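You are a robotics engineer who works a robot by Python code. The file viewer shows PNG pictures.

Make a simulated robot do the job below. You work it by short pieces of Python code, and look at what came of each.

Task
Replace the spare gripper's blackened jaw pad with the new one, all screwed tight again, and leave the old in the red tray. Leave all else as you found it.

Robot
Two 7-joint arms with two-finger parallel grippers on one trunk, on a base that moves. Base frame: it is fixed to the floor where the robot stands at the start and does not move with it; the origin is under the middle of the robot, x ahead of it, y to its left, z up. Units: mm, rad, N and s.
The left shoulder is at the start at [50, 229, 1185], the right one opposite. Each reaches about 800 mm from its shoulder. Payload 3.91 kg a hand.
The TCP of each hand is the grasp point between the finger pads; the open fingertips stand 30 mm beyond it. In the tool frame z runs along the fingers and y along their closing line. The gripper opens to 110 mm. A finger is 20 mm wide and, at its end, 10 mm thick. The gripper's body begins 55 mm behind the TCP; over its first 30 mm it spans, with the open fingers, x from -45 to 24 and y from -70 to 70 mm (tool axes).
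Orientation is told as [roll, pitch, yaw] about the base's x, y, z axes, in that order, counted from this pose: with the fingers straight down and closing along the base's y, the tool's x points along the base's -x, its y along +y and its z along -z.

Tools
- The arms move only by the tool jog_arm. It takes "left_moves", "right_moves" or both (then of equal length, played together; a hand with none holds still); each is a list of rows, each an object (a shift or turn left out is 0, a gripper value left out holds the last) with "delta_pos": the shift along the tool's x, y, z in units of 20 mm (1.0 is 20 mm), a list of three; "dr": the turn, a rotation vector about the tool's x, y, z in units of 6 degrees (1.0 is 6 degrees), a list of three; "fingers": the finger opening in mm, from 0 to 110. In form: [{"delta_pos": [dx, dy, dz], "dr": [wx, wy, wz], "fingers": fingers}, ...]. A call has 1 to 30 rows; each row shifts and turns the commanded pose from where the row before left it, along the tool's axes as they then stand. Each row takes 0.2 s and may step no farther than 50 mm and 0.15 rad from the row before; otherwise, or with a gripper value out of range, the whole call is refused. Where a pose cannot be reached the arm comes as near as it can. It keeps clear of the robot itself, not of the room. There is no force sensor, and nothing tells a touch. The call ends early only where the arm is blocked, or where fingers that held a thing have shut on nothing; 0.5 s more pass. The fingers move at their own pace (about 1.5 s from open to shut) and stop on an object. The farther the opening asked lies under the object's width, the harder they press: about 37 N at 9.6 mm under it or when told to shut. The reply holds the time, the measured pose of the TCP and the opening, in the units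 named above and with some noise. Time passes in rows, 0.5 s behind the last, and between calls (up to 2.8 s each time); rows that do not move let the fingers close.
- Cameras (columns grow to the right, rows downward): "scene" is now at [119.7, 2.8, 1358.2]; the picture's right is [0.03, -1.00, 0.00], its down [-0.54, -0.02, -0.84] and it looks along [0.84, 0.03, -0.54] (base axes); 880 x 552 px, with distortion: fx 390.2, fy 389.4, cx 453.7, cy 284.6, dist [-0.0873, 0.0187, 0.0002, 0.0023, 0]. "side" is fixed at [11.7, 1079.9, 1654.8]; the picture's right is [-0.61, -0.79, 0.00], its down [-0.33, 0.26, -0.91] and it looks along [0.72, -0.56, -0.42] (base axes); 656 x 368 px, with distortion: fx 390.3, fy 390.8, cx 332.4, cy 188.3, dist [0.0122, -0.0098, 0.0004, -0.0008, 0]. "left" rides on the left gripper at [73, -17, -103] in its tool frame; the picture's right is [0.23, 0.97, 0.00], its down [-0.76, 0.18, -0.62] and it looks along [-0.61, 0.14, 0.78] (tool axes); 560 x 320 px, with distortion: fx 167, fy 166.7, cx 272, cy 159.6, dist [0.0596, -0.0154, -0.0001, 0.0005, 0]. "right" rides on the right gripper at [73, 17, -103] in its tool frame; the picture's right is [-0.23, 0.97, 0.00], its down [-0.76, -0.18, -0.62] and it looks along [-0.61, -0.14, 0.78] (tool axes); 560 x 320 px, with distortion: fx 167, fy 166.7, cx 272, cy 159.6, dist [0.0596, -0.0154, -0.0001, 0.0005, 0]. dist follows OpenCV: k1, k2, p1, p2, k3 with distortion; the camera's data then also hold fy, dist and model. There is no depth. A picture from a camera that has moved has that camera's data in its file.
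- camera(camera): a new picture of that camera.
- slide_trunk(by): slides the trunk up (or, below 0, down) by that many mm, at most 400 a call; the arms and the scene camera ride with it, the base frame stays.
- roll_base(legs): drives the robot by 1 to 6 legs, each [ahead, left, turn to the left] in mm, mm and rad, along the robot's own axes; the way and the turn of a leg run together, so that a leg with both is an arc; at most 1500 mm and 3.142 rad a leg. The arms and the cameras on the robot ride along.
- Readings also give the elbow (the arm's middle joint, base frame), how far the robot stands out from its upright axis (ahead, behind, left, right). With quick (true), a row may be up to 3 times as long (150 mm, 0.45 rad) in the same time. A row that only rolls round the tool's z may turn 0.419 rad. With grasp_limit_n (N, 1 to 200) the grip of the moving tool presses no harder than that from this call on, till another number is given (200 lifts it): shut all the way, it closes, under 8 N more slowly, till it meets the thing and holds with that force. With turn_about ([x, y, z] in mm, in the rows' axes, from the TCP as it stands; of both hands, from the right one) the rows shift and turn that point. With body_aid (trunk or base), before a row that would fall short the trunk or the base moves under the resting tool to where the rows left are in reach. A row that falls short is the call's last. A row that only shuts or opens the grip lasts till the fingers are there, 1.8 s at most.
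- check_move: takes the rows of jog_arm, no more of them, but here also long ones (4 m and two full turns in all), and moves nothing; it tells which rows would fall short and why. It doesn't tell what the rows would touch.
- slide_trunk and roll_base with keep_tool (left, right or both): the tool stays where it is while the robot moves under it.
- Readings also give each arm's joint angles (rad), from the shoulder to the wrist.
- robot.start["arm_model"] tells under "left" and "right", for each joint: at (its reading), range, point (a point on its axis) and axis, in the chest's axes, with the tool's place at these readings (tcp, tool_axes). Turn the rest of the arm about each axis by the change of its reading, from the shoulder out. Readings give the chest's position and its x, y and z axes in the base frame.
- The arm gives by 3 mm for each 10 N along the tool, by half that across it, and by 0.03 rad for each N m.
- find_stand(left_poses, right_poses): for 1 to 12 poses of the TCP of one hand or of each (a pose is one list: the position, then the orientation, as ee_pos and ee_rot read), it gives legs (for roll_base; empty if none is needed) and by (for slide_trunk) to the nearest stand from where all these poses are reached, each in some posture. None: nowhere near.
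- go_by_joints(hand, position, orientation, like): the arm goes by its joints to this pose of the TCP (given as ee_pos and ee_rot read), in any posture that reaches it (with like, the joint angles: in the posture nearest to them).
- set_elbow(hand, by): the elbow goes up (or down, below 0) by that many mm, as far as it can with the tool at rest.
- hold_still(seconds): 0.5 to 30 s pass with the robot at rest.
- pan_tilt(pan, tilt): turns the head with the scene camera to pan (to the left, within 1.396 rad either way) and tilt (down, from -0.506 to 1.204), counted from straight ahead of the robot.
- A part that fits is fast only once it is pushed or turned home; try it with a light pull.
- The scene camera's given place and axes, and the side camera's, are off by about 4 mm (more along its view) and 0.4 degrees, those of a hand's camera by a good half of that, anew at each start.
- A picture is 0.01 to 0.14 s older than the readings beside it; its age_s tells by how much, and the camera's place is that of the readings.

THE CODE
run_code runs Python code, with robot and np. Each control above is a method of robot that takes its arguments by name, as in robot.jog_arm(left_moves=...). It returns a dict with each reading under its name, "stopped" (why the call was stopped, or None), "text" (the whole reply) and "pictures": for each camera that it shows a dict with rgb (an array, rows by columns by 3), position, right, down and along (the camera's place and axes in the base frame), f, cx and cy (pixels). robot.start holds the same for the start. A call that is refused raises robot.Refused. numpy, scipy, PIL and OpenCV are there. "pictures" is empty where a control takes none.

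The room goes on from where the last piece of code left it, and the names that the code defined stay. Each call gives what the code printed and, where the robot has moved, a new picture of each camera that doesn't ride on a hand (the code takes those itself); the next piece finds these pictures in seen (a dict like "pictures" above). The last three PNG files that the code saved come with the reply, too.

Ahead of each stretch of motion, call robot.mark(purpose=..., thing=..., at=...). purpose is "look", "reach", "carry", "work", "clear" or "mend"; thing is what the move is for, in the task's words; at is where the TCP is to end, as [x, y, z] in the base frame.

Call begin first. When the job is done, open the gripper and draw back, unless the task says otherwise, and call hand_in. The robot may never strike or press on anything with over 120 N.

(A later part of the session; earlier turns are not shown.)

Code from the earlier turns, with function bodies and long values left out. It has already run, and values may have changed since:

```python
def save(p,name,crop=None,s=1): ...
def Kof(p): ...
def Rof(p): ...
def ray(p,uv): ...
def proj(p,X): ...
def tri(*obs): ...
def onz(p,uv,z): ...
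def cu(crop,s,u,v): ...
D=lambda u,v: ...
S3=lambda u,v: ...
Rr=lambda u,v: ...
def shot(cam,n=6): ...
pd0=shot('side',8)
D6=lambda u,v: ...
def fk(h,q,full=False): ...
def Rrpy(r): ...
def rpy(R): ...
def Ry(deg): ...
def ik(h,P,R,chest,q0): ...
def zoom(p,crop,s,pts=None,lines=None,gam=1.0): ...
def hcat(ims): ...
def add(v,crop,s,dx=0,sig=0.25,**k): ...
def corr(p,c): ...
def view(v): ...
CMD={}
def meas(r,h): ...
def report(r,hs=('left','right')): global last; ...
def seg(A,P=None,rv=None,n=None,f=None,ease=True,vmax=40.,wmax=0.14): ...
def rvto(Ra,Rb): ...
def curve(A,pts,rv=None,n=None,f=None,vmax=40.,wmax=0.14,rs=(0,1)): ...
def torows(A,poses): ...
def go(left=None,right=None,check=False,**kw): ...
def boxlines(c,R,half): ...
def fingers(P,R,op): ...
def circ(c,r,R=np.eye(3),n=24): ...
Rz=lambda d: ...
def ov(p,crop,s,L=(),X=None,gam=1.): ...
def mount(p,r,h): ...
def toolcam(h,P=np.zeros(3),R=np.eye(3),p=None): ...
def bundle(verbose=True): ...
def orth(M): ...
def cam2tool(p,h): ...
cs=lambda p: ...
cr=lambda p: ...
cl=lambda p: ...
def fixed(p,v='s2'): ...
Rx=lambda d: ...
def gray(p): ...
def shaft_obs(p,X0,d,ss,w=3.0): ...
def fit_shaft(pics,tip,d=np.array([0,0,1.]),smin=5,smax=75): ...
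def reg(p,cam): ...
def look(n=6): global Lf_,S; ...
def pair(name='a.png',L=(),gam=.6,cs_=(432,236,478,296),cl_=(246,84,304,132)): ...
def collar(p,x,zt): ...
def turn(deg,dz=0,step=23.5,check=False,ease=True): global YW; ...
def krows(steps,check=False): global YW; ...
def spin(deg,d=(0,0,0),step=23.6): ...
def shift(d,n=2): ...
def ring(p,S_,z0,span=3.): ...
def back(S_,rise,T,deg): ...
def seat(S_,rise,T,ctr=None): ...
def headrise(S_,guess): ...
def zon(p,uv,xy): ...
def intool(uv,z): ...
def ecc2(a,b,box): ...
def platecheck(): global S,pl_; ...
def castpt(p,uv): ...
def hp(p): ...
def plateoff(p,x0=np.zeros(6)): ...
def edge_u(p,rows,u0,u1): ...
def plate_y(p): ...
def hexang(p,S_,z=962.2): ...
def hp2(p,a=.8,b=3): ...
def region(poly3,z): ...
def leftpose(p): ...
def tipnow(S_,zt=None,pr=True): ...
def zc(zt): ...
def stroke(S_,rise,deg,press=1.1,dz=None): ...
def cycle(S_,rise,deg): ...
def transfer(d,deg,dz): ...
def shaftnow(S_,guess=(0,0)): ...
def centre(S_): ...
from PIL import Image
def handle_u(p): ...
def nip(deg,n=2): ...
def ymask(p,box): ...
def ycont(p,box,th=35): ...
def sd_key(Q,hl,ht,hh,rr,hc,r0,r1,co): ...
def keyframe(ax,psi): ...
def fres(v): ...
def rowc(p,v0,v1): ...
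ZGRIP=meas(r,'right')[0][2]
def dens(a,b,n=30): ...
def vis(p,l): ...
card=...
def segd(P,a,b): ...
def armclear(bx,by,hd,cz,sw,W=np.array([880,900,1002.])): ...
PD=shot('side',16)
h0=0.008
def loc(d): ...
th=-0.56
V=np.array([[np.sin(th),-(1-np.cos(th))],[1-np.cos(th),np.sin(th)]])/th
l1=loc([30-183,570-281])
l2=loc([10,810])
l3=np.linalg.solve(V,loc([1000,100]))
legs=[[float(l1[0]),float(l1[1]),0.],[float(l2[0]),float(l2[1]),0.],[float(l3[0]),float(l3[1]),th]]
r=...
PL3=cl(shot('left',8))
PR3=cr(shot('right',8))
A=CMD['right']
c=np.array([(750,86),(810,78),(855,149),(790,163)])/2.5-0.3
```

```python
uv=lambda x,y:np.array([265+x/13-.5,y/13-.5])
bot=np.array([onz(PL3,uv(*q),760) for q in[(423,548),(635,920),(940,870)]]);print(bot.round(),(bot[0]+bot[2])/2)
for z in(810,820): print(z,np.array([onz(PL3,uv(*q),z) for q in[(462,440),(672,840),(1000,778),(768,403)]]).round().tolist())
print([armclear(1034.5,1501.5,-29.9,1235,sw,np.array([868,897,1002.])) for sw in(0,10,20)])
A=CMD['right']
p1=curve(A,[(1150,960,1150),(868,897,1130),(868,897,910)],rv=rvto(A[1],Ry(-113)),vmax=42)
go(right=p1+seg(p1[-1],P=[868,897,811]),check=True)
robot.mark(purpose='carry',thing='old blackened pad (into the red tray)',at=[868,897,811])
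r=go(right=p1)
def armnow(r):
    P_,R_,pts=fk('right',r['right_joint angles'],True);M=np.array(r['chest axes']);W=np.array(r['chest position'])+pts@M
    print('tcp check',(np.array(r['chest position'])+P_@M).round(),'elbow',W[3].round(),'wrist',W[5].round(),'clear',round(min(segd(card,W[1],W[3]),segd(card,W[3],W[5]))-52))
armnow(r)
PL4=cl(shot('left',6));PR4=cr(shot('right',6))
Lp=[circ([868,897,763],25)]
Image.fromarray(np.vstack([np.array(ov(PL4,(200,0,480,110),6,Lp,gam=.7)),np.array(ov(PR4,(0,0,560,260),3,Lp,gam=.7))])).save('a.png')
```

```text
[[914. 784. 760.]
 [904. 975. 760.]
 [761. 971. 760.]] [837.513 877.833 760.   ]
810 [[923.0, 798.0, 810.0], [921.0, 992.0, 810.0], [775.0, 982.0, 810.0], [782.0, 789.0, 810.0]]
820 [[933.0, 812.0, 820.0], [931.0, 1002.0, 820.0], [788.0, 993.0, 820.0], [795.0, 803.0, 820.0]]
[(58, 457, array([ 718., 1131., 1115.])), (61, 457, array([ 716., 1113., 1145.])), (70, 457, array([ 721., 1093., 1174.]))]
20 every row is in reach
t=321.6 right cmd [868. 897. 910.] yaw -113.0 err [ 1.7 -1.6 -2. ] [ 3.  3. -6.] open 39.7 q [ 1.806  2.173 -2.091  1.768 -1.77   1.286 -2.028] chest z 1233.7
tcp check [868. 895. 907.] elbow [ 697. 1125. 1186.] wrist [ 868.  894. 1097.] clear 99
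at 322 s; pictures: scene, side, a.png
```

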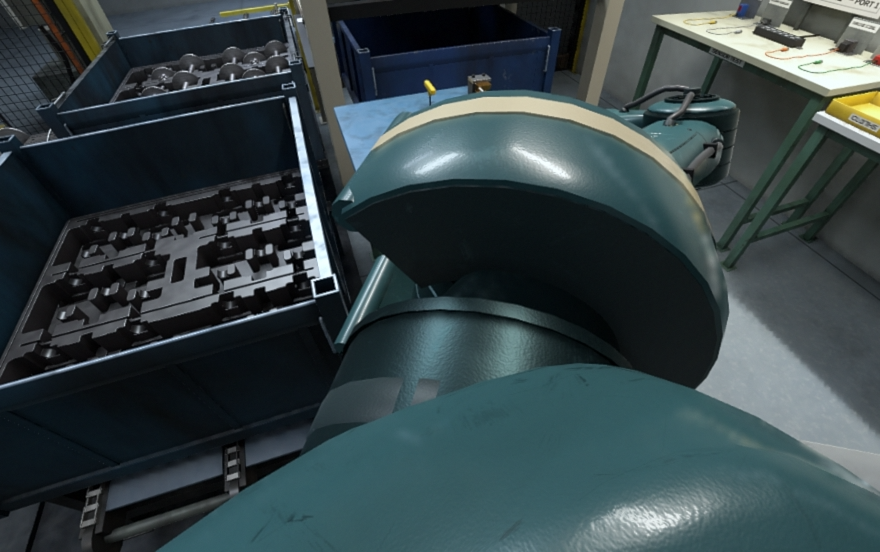

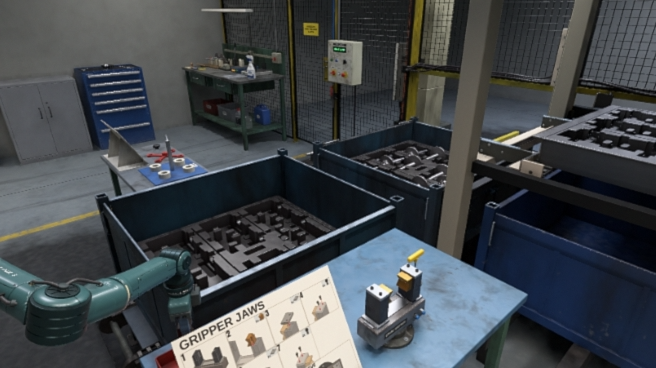

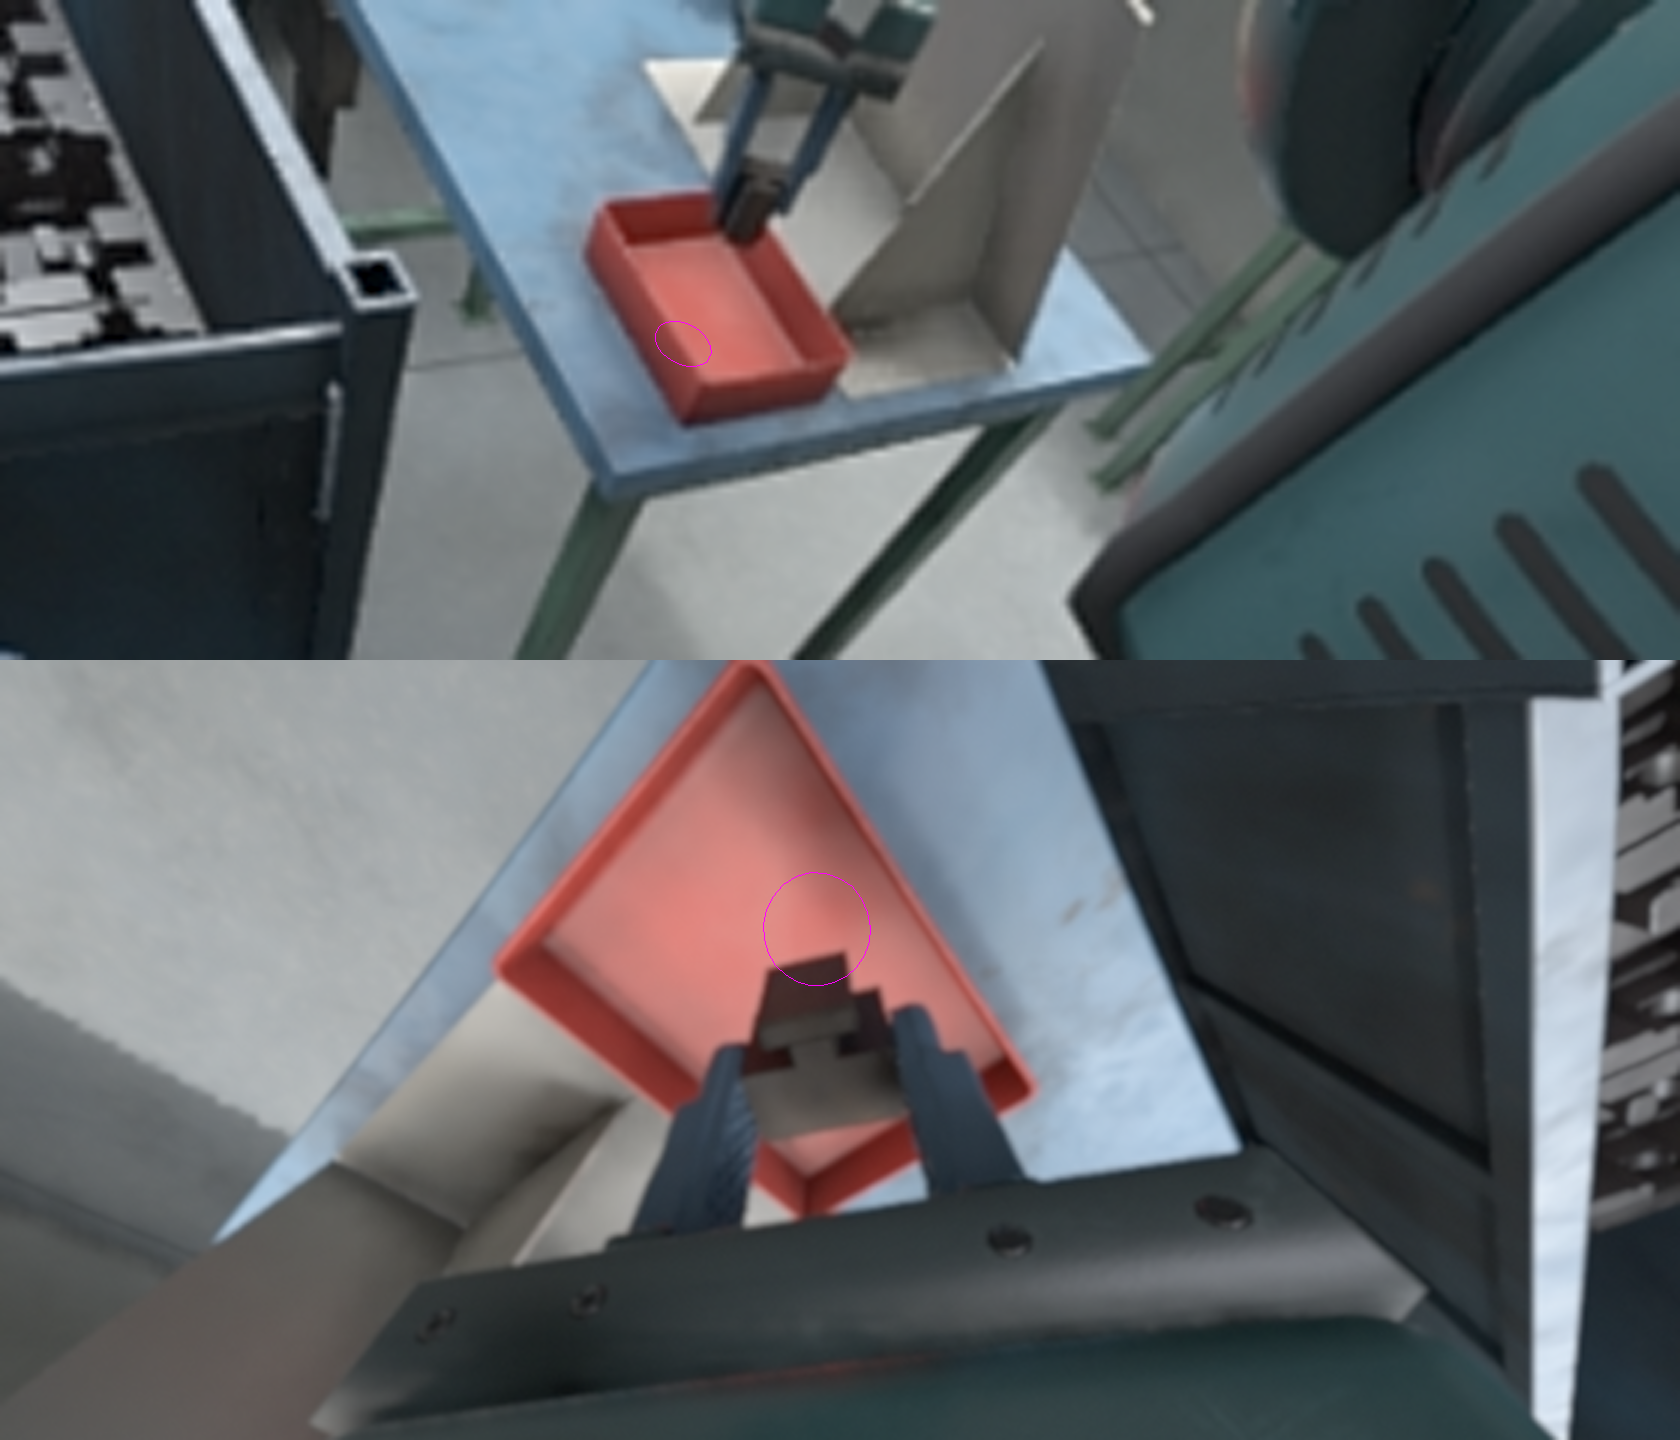

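```python
fl=np.array([onz(PR4,np.array([x,y-660])/3-.5,763) for x,y in[(757,685),(543,943),(806,1177),(1003,1057)]]);print(fl.round(),fl.mean(0),ZGRIP)
print([armclear(1034.5,1501.5,-29.9,1234,sw,np.array([850,895,1002.])) for sw in(0,5,10)])
A=CMD['right']
robot.mark(purpose='carry',thing='old blackened pad (into the red tray)',at=[850,895,810.5])
p1=curve(A,[(850,895,880),(850,895,817)],vmax=32);p1+=seg(p1[-1],P=[850,895,810.5],n=2)
r=go(right=p1);armnow(r)
PL4=cl(shot('left',6));PR5=cr(shot('right',6))
Image.fromarray(np.vstack([np.array(ov(PL4,(200,0,480,110),6,gam=.7)),np.array(ov(PR5,(0,0,560,260),3,gam=.7))])).save('a.png')
hcat([ov(PR4,(200,80,360,210),5,gam=.7),ov(PR5,(200,80,360,210),5,gam=.7)]).save('b.png')
```

```text
[[900. 977. 763.]
 [761. 969. 763.]
 [770. 777. 763.]
 [912. 784. 763.]] [835.748 876.676 763.   ] 807.8
[(49, 462, array([ 713., 1137., 1114.])), (50, 462, array([ 712., 1129., 1129.])), (52, 462, array([ 711., 1120., 1144.]))]
t=323.3 right cmd [850.  895.  810.5] yaw -113.0 err [ 0.6 -1.4  1.9] [ 1. -1. -2.] open 39.7 q [ 1.962  2.107 -2.473  1.55  -1.789  1.016 -2.096] chest z 1233.6
tcp check [851. 892. 811.] elbow [ 714. 1106. 1163.] wrist [ 850.  892. 1001.] clear 57
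at 323 s; pictures: scene, side, a.png, b.png
```

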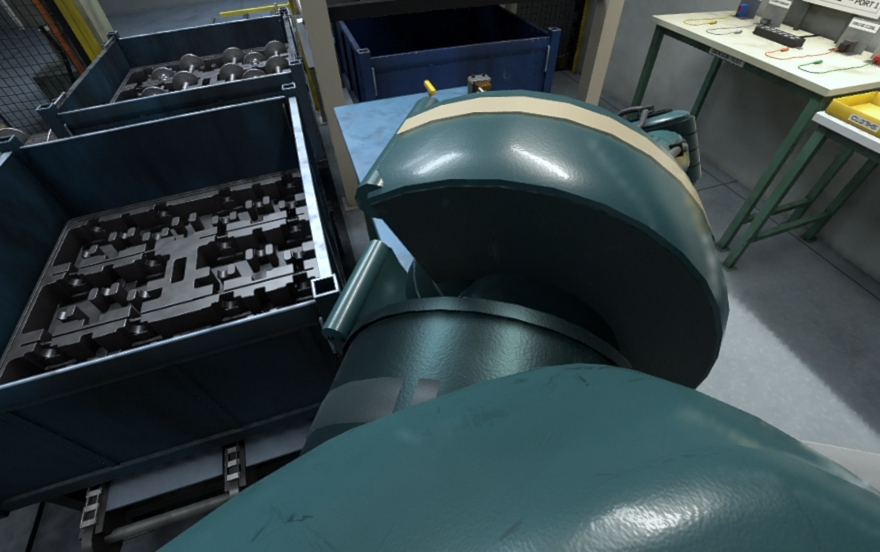

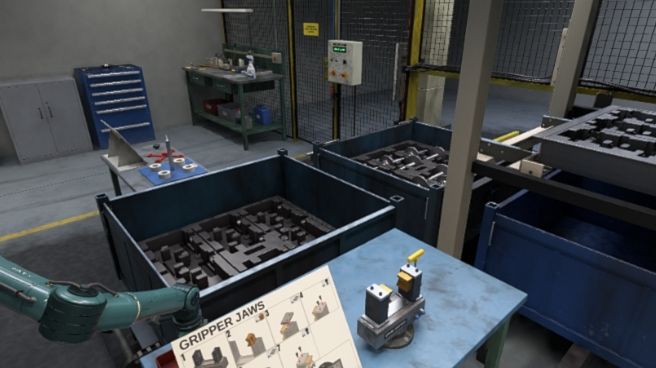

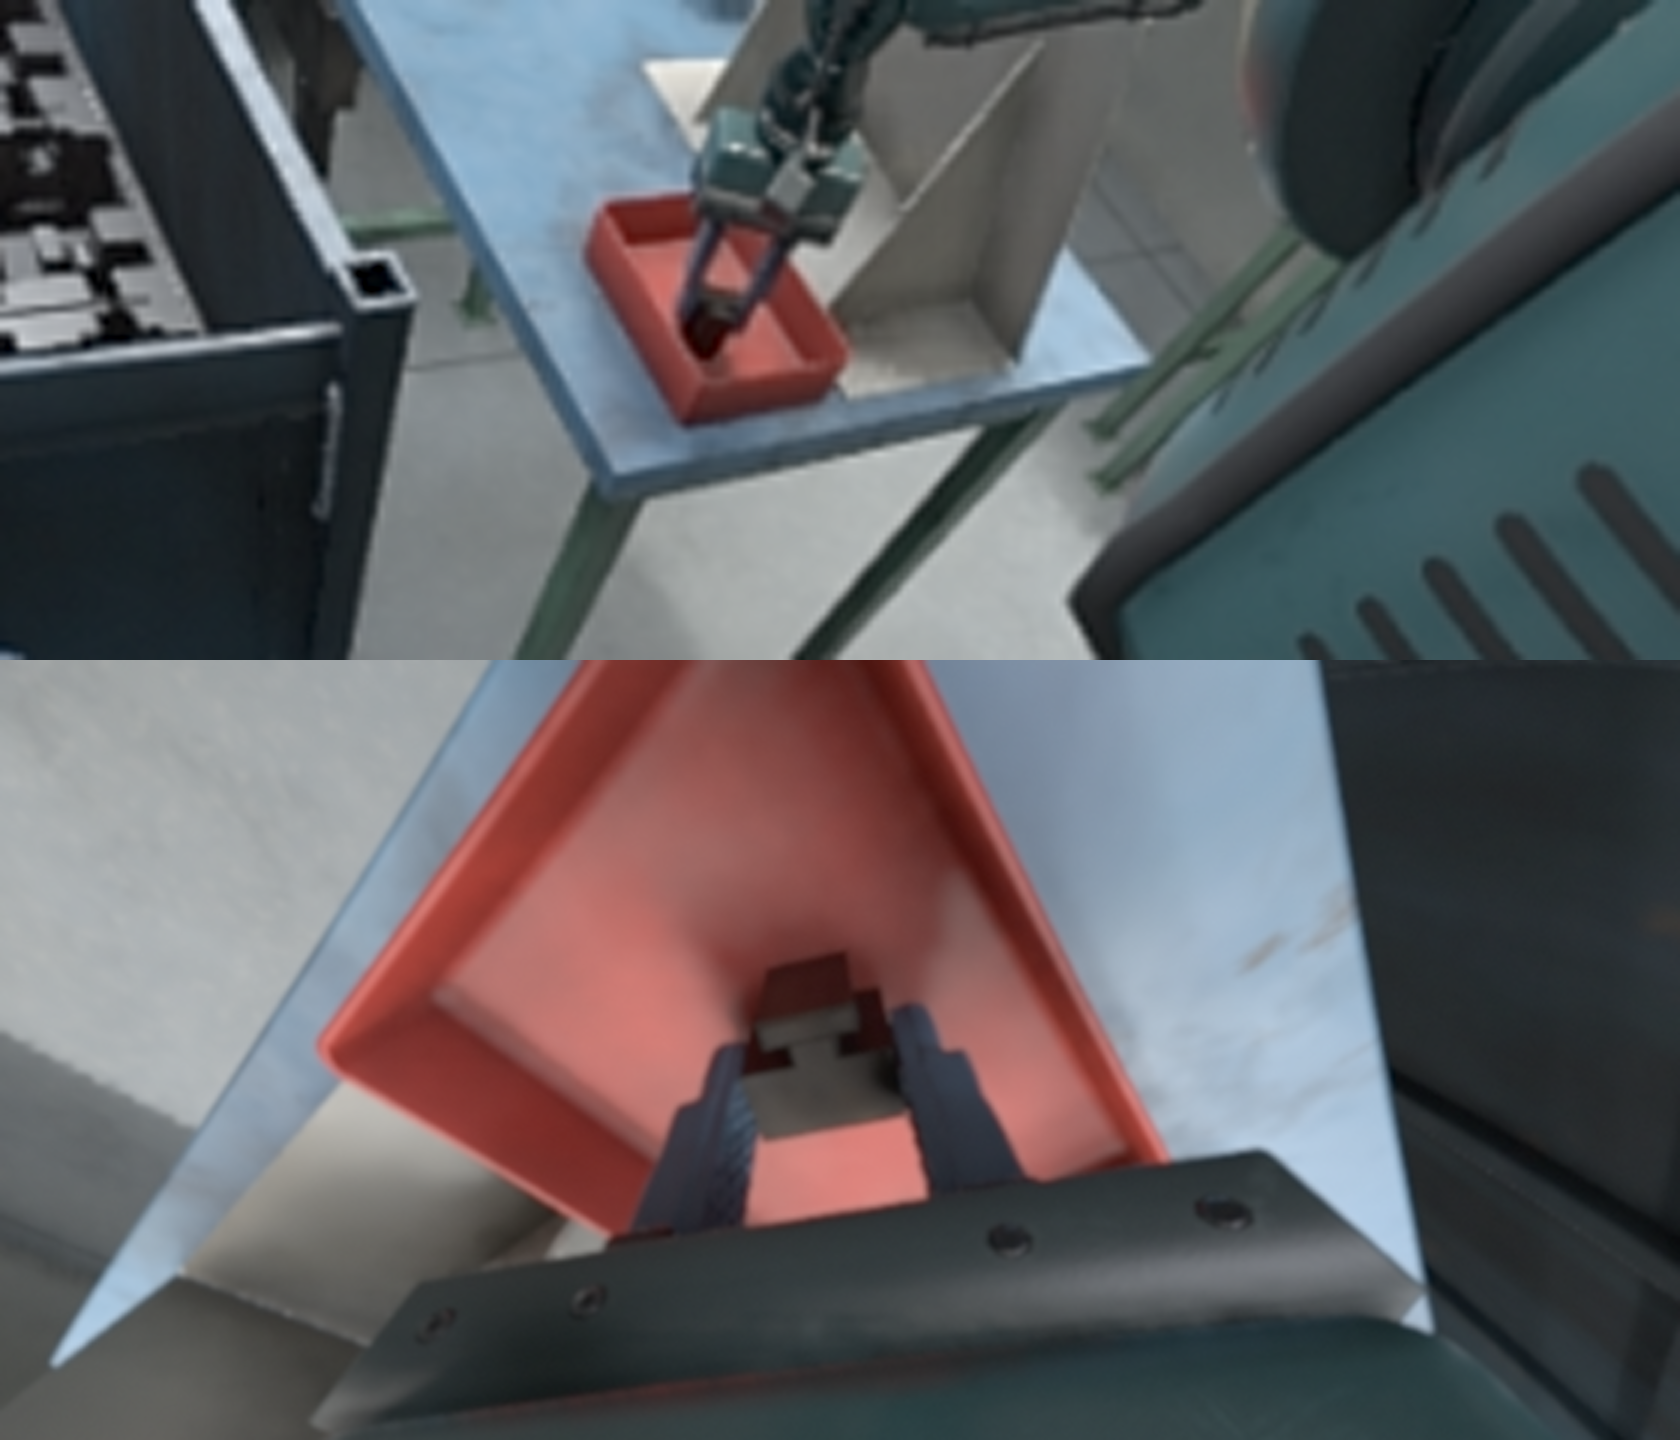

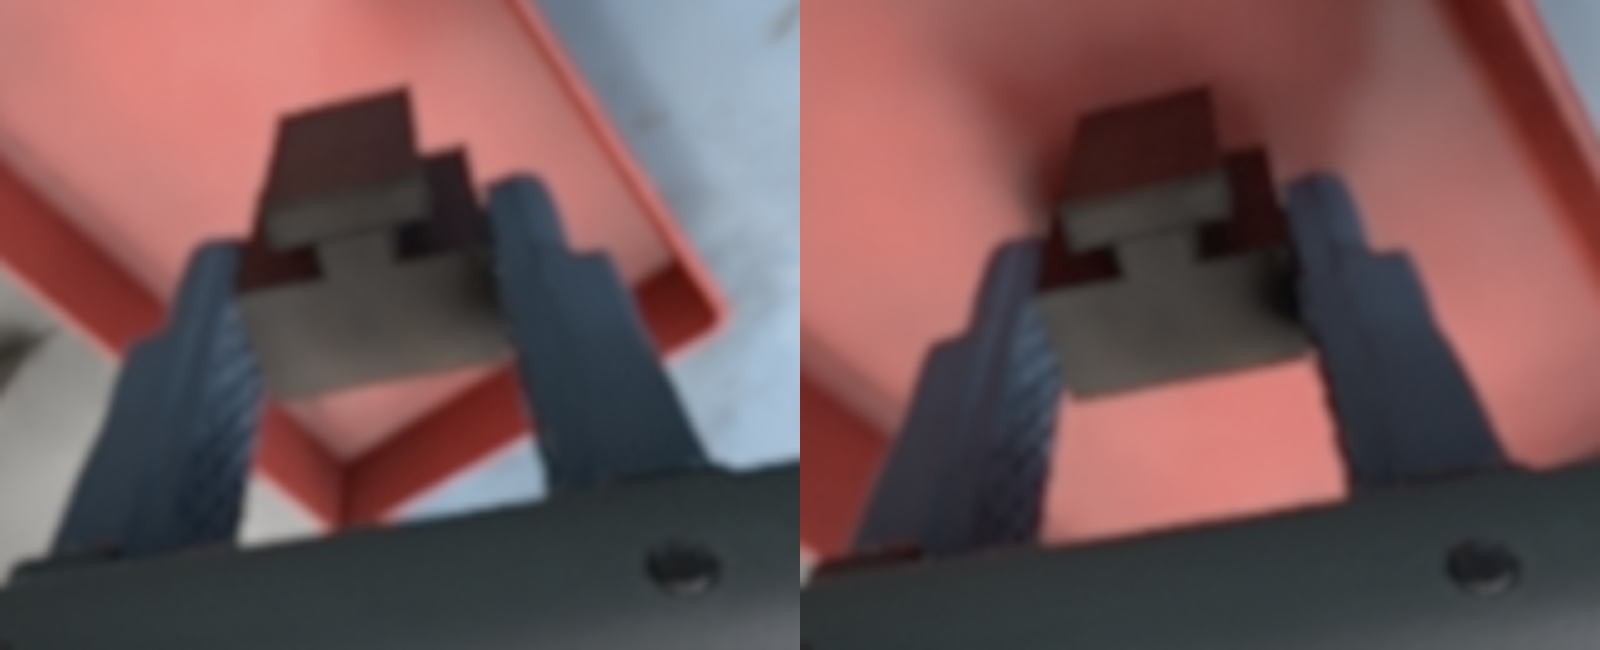

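```python
A=CMD['right']
robot.mark(purpose='clear',thing='old blackened pad',at=[930,915,1060])
go(right=[(A[0],A[1],56)])
p1=seg(A,P=A[0]+[0,0,45],n=2,ease=False)
p1+=curve(p1[-1],[A[0]+[0,0,170],(930,915,1060)],vmax=40)
r=go(right=p1);armnow(r)
PL6=cl(shot('left',8));PR6=cr(shot('right',8));PD6=shot('side',12)
Image.fromarray(np.vstack([np.array(ov(PL6,(200,0,480,110),6,gam=.7)),np.array(ov(PR6,(0,0,560,260),3,gam=.7))])).save('a.png')
hcat([ov(pd0,(340,235,470,360),7,gam=.7),ov(PD6,(340,235,470,360),7,gam=.7)]).save('b.png')
hcat([ov(pd0,(140,255,360,368),4,gam=.7),ov(PD6,(140,255,360,368),4,gam=.7)]).save('c.png')
```

```text
t=323.8 right cmd [850.  895.  810.5] yaw -113.0 err [ 1.5 -2.3  0.4] [ 1. -1. -2.] open 55.7 q [ 1.963  2.105 -2.48   1.546 -1.789  1.012 -2.094] chest z 1233.6
t=326.1 right cmd [ 930.  915. 1060.] yaw -113.0 err [ 0.7 -3.5 -1.6] [ 1. -1. -3.] open 55.7 q [ 1.758  2.108 -1.62   1.983 -1.614  1.712 -1.817] chest z 1233.8
tcp check [ 930.  912. 1058.] elbow [ 705. 1107. 1206.] wrist [ 930.  912. 1248.] clear 162
at 326 s; pictures: scene, side, a.png, b.png, c.png
```

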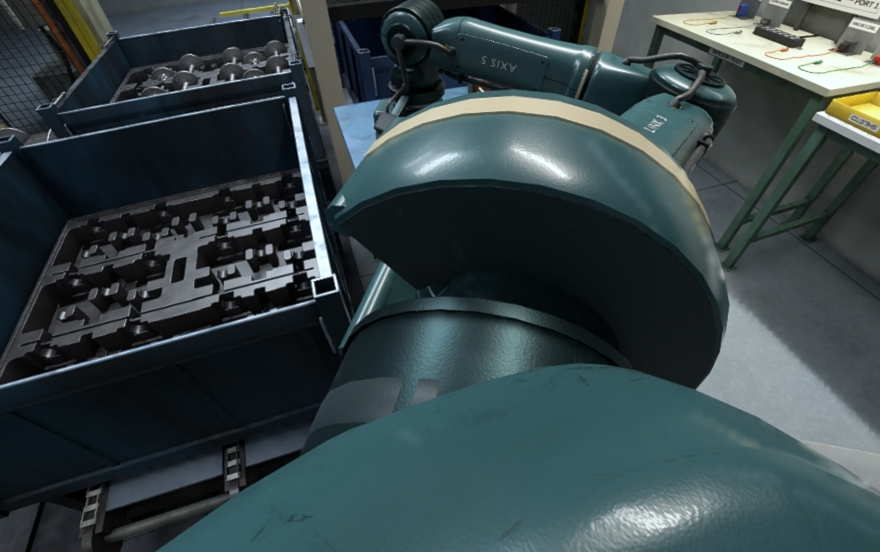

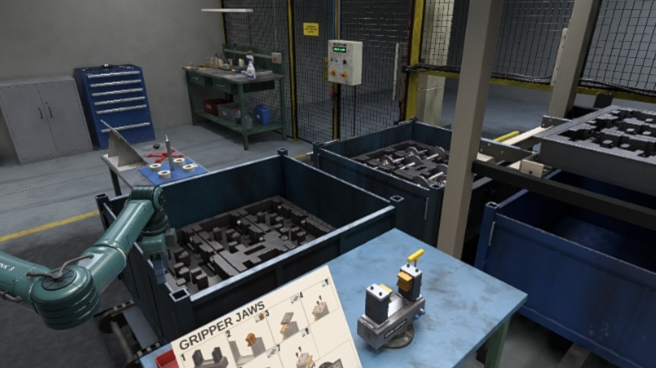

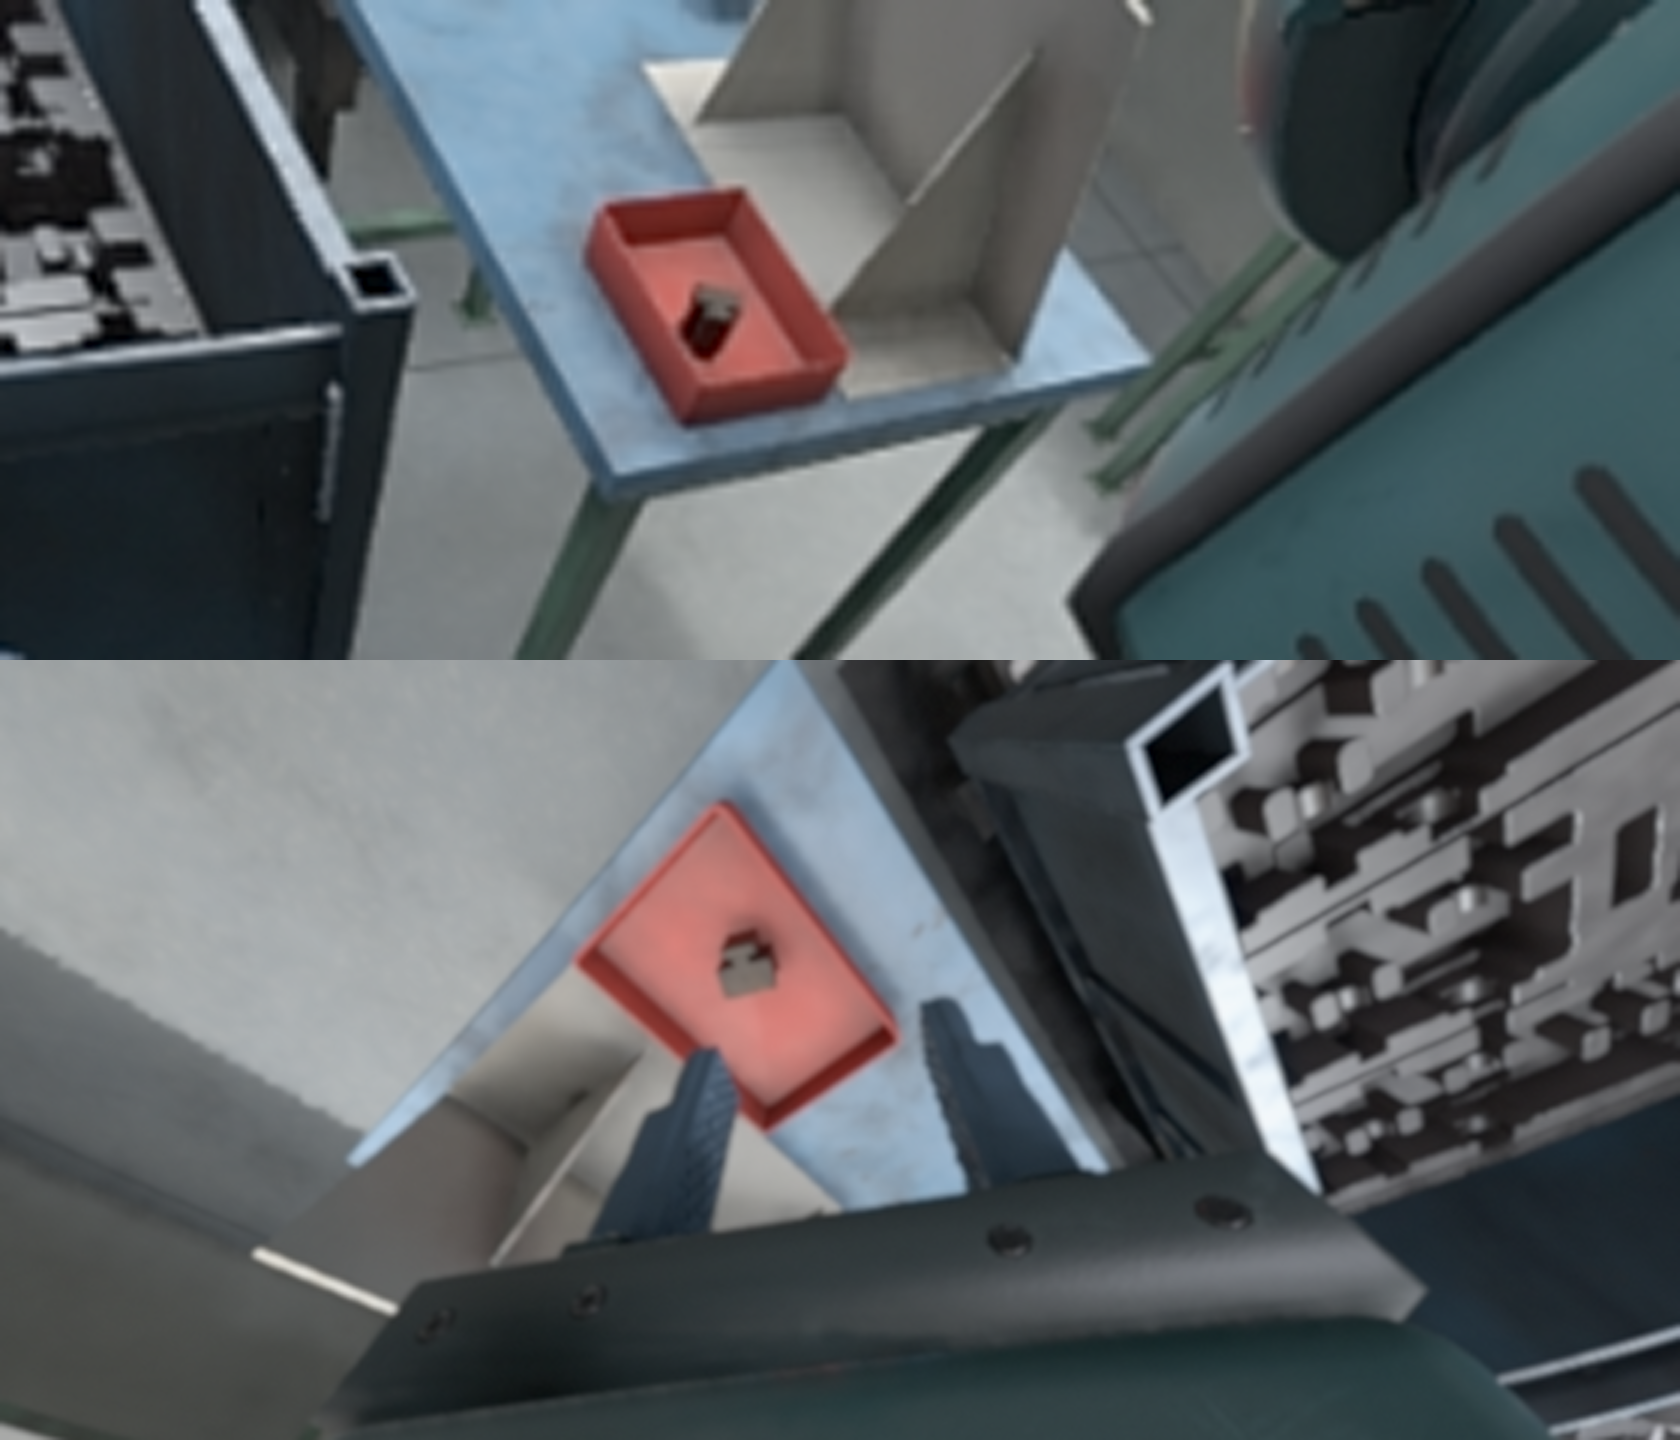

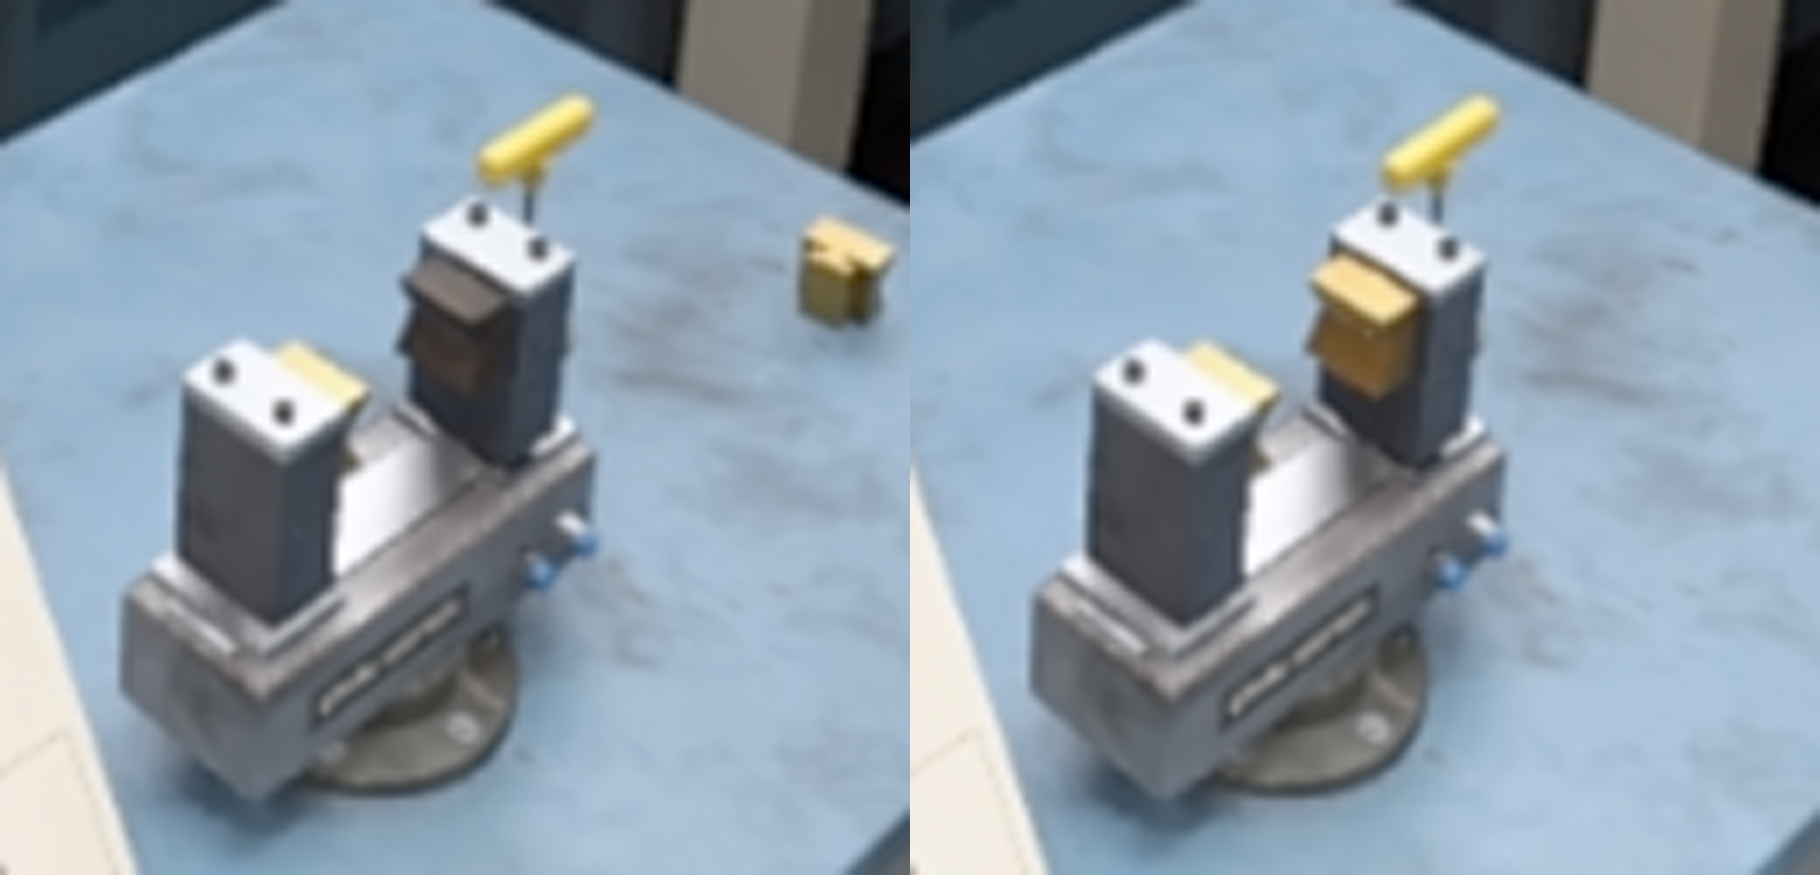

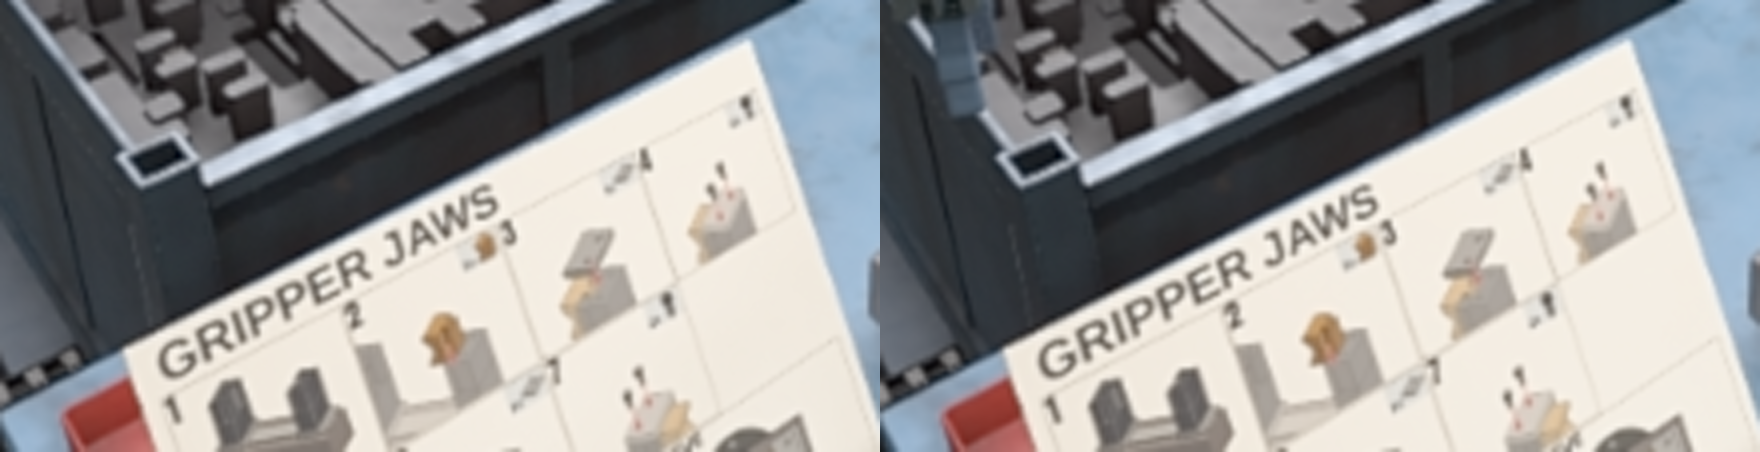

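Request:
hand_in()

```text
Handed in.
```

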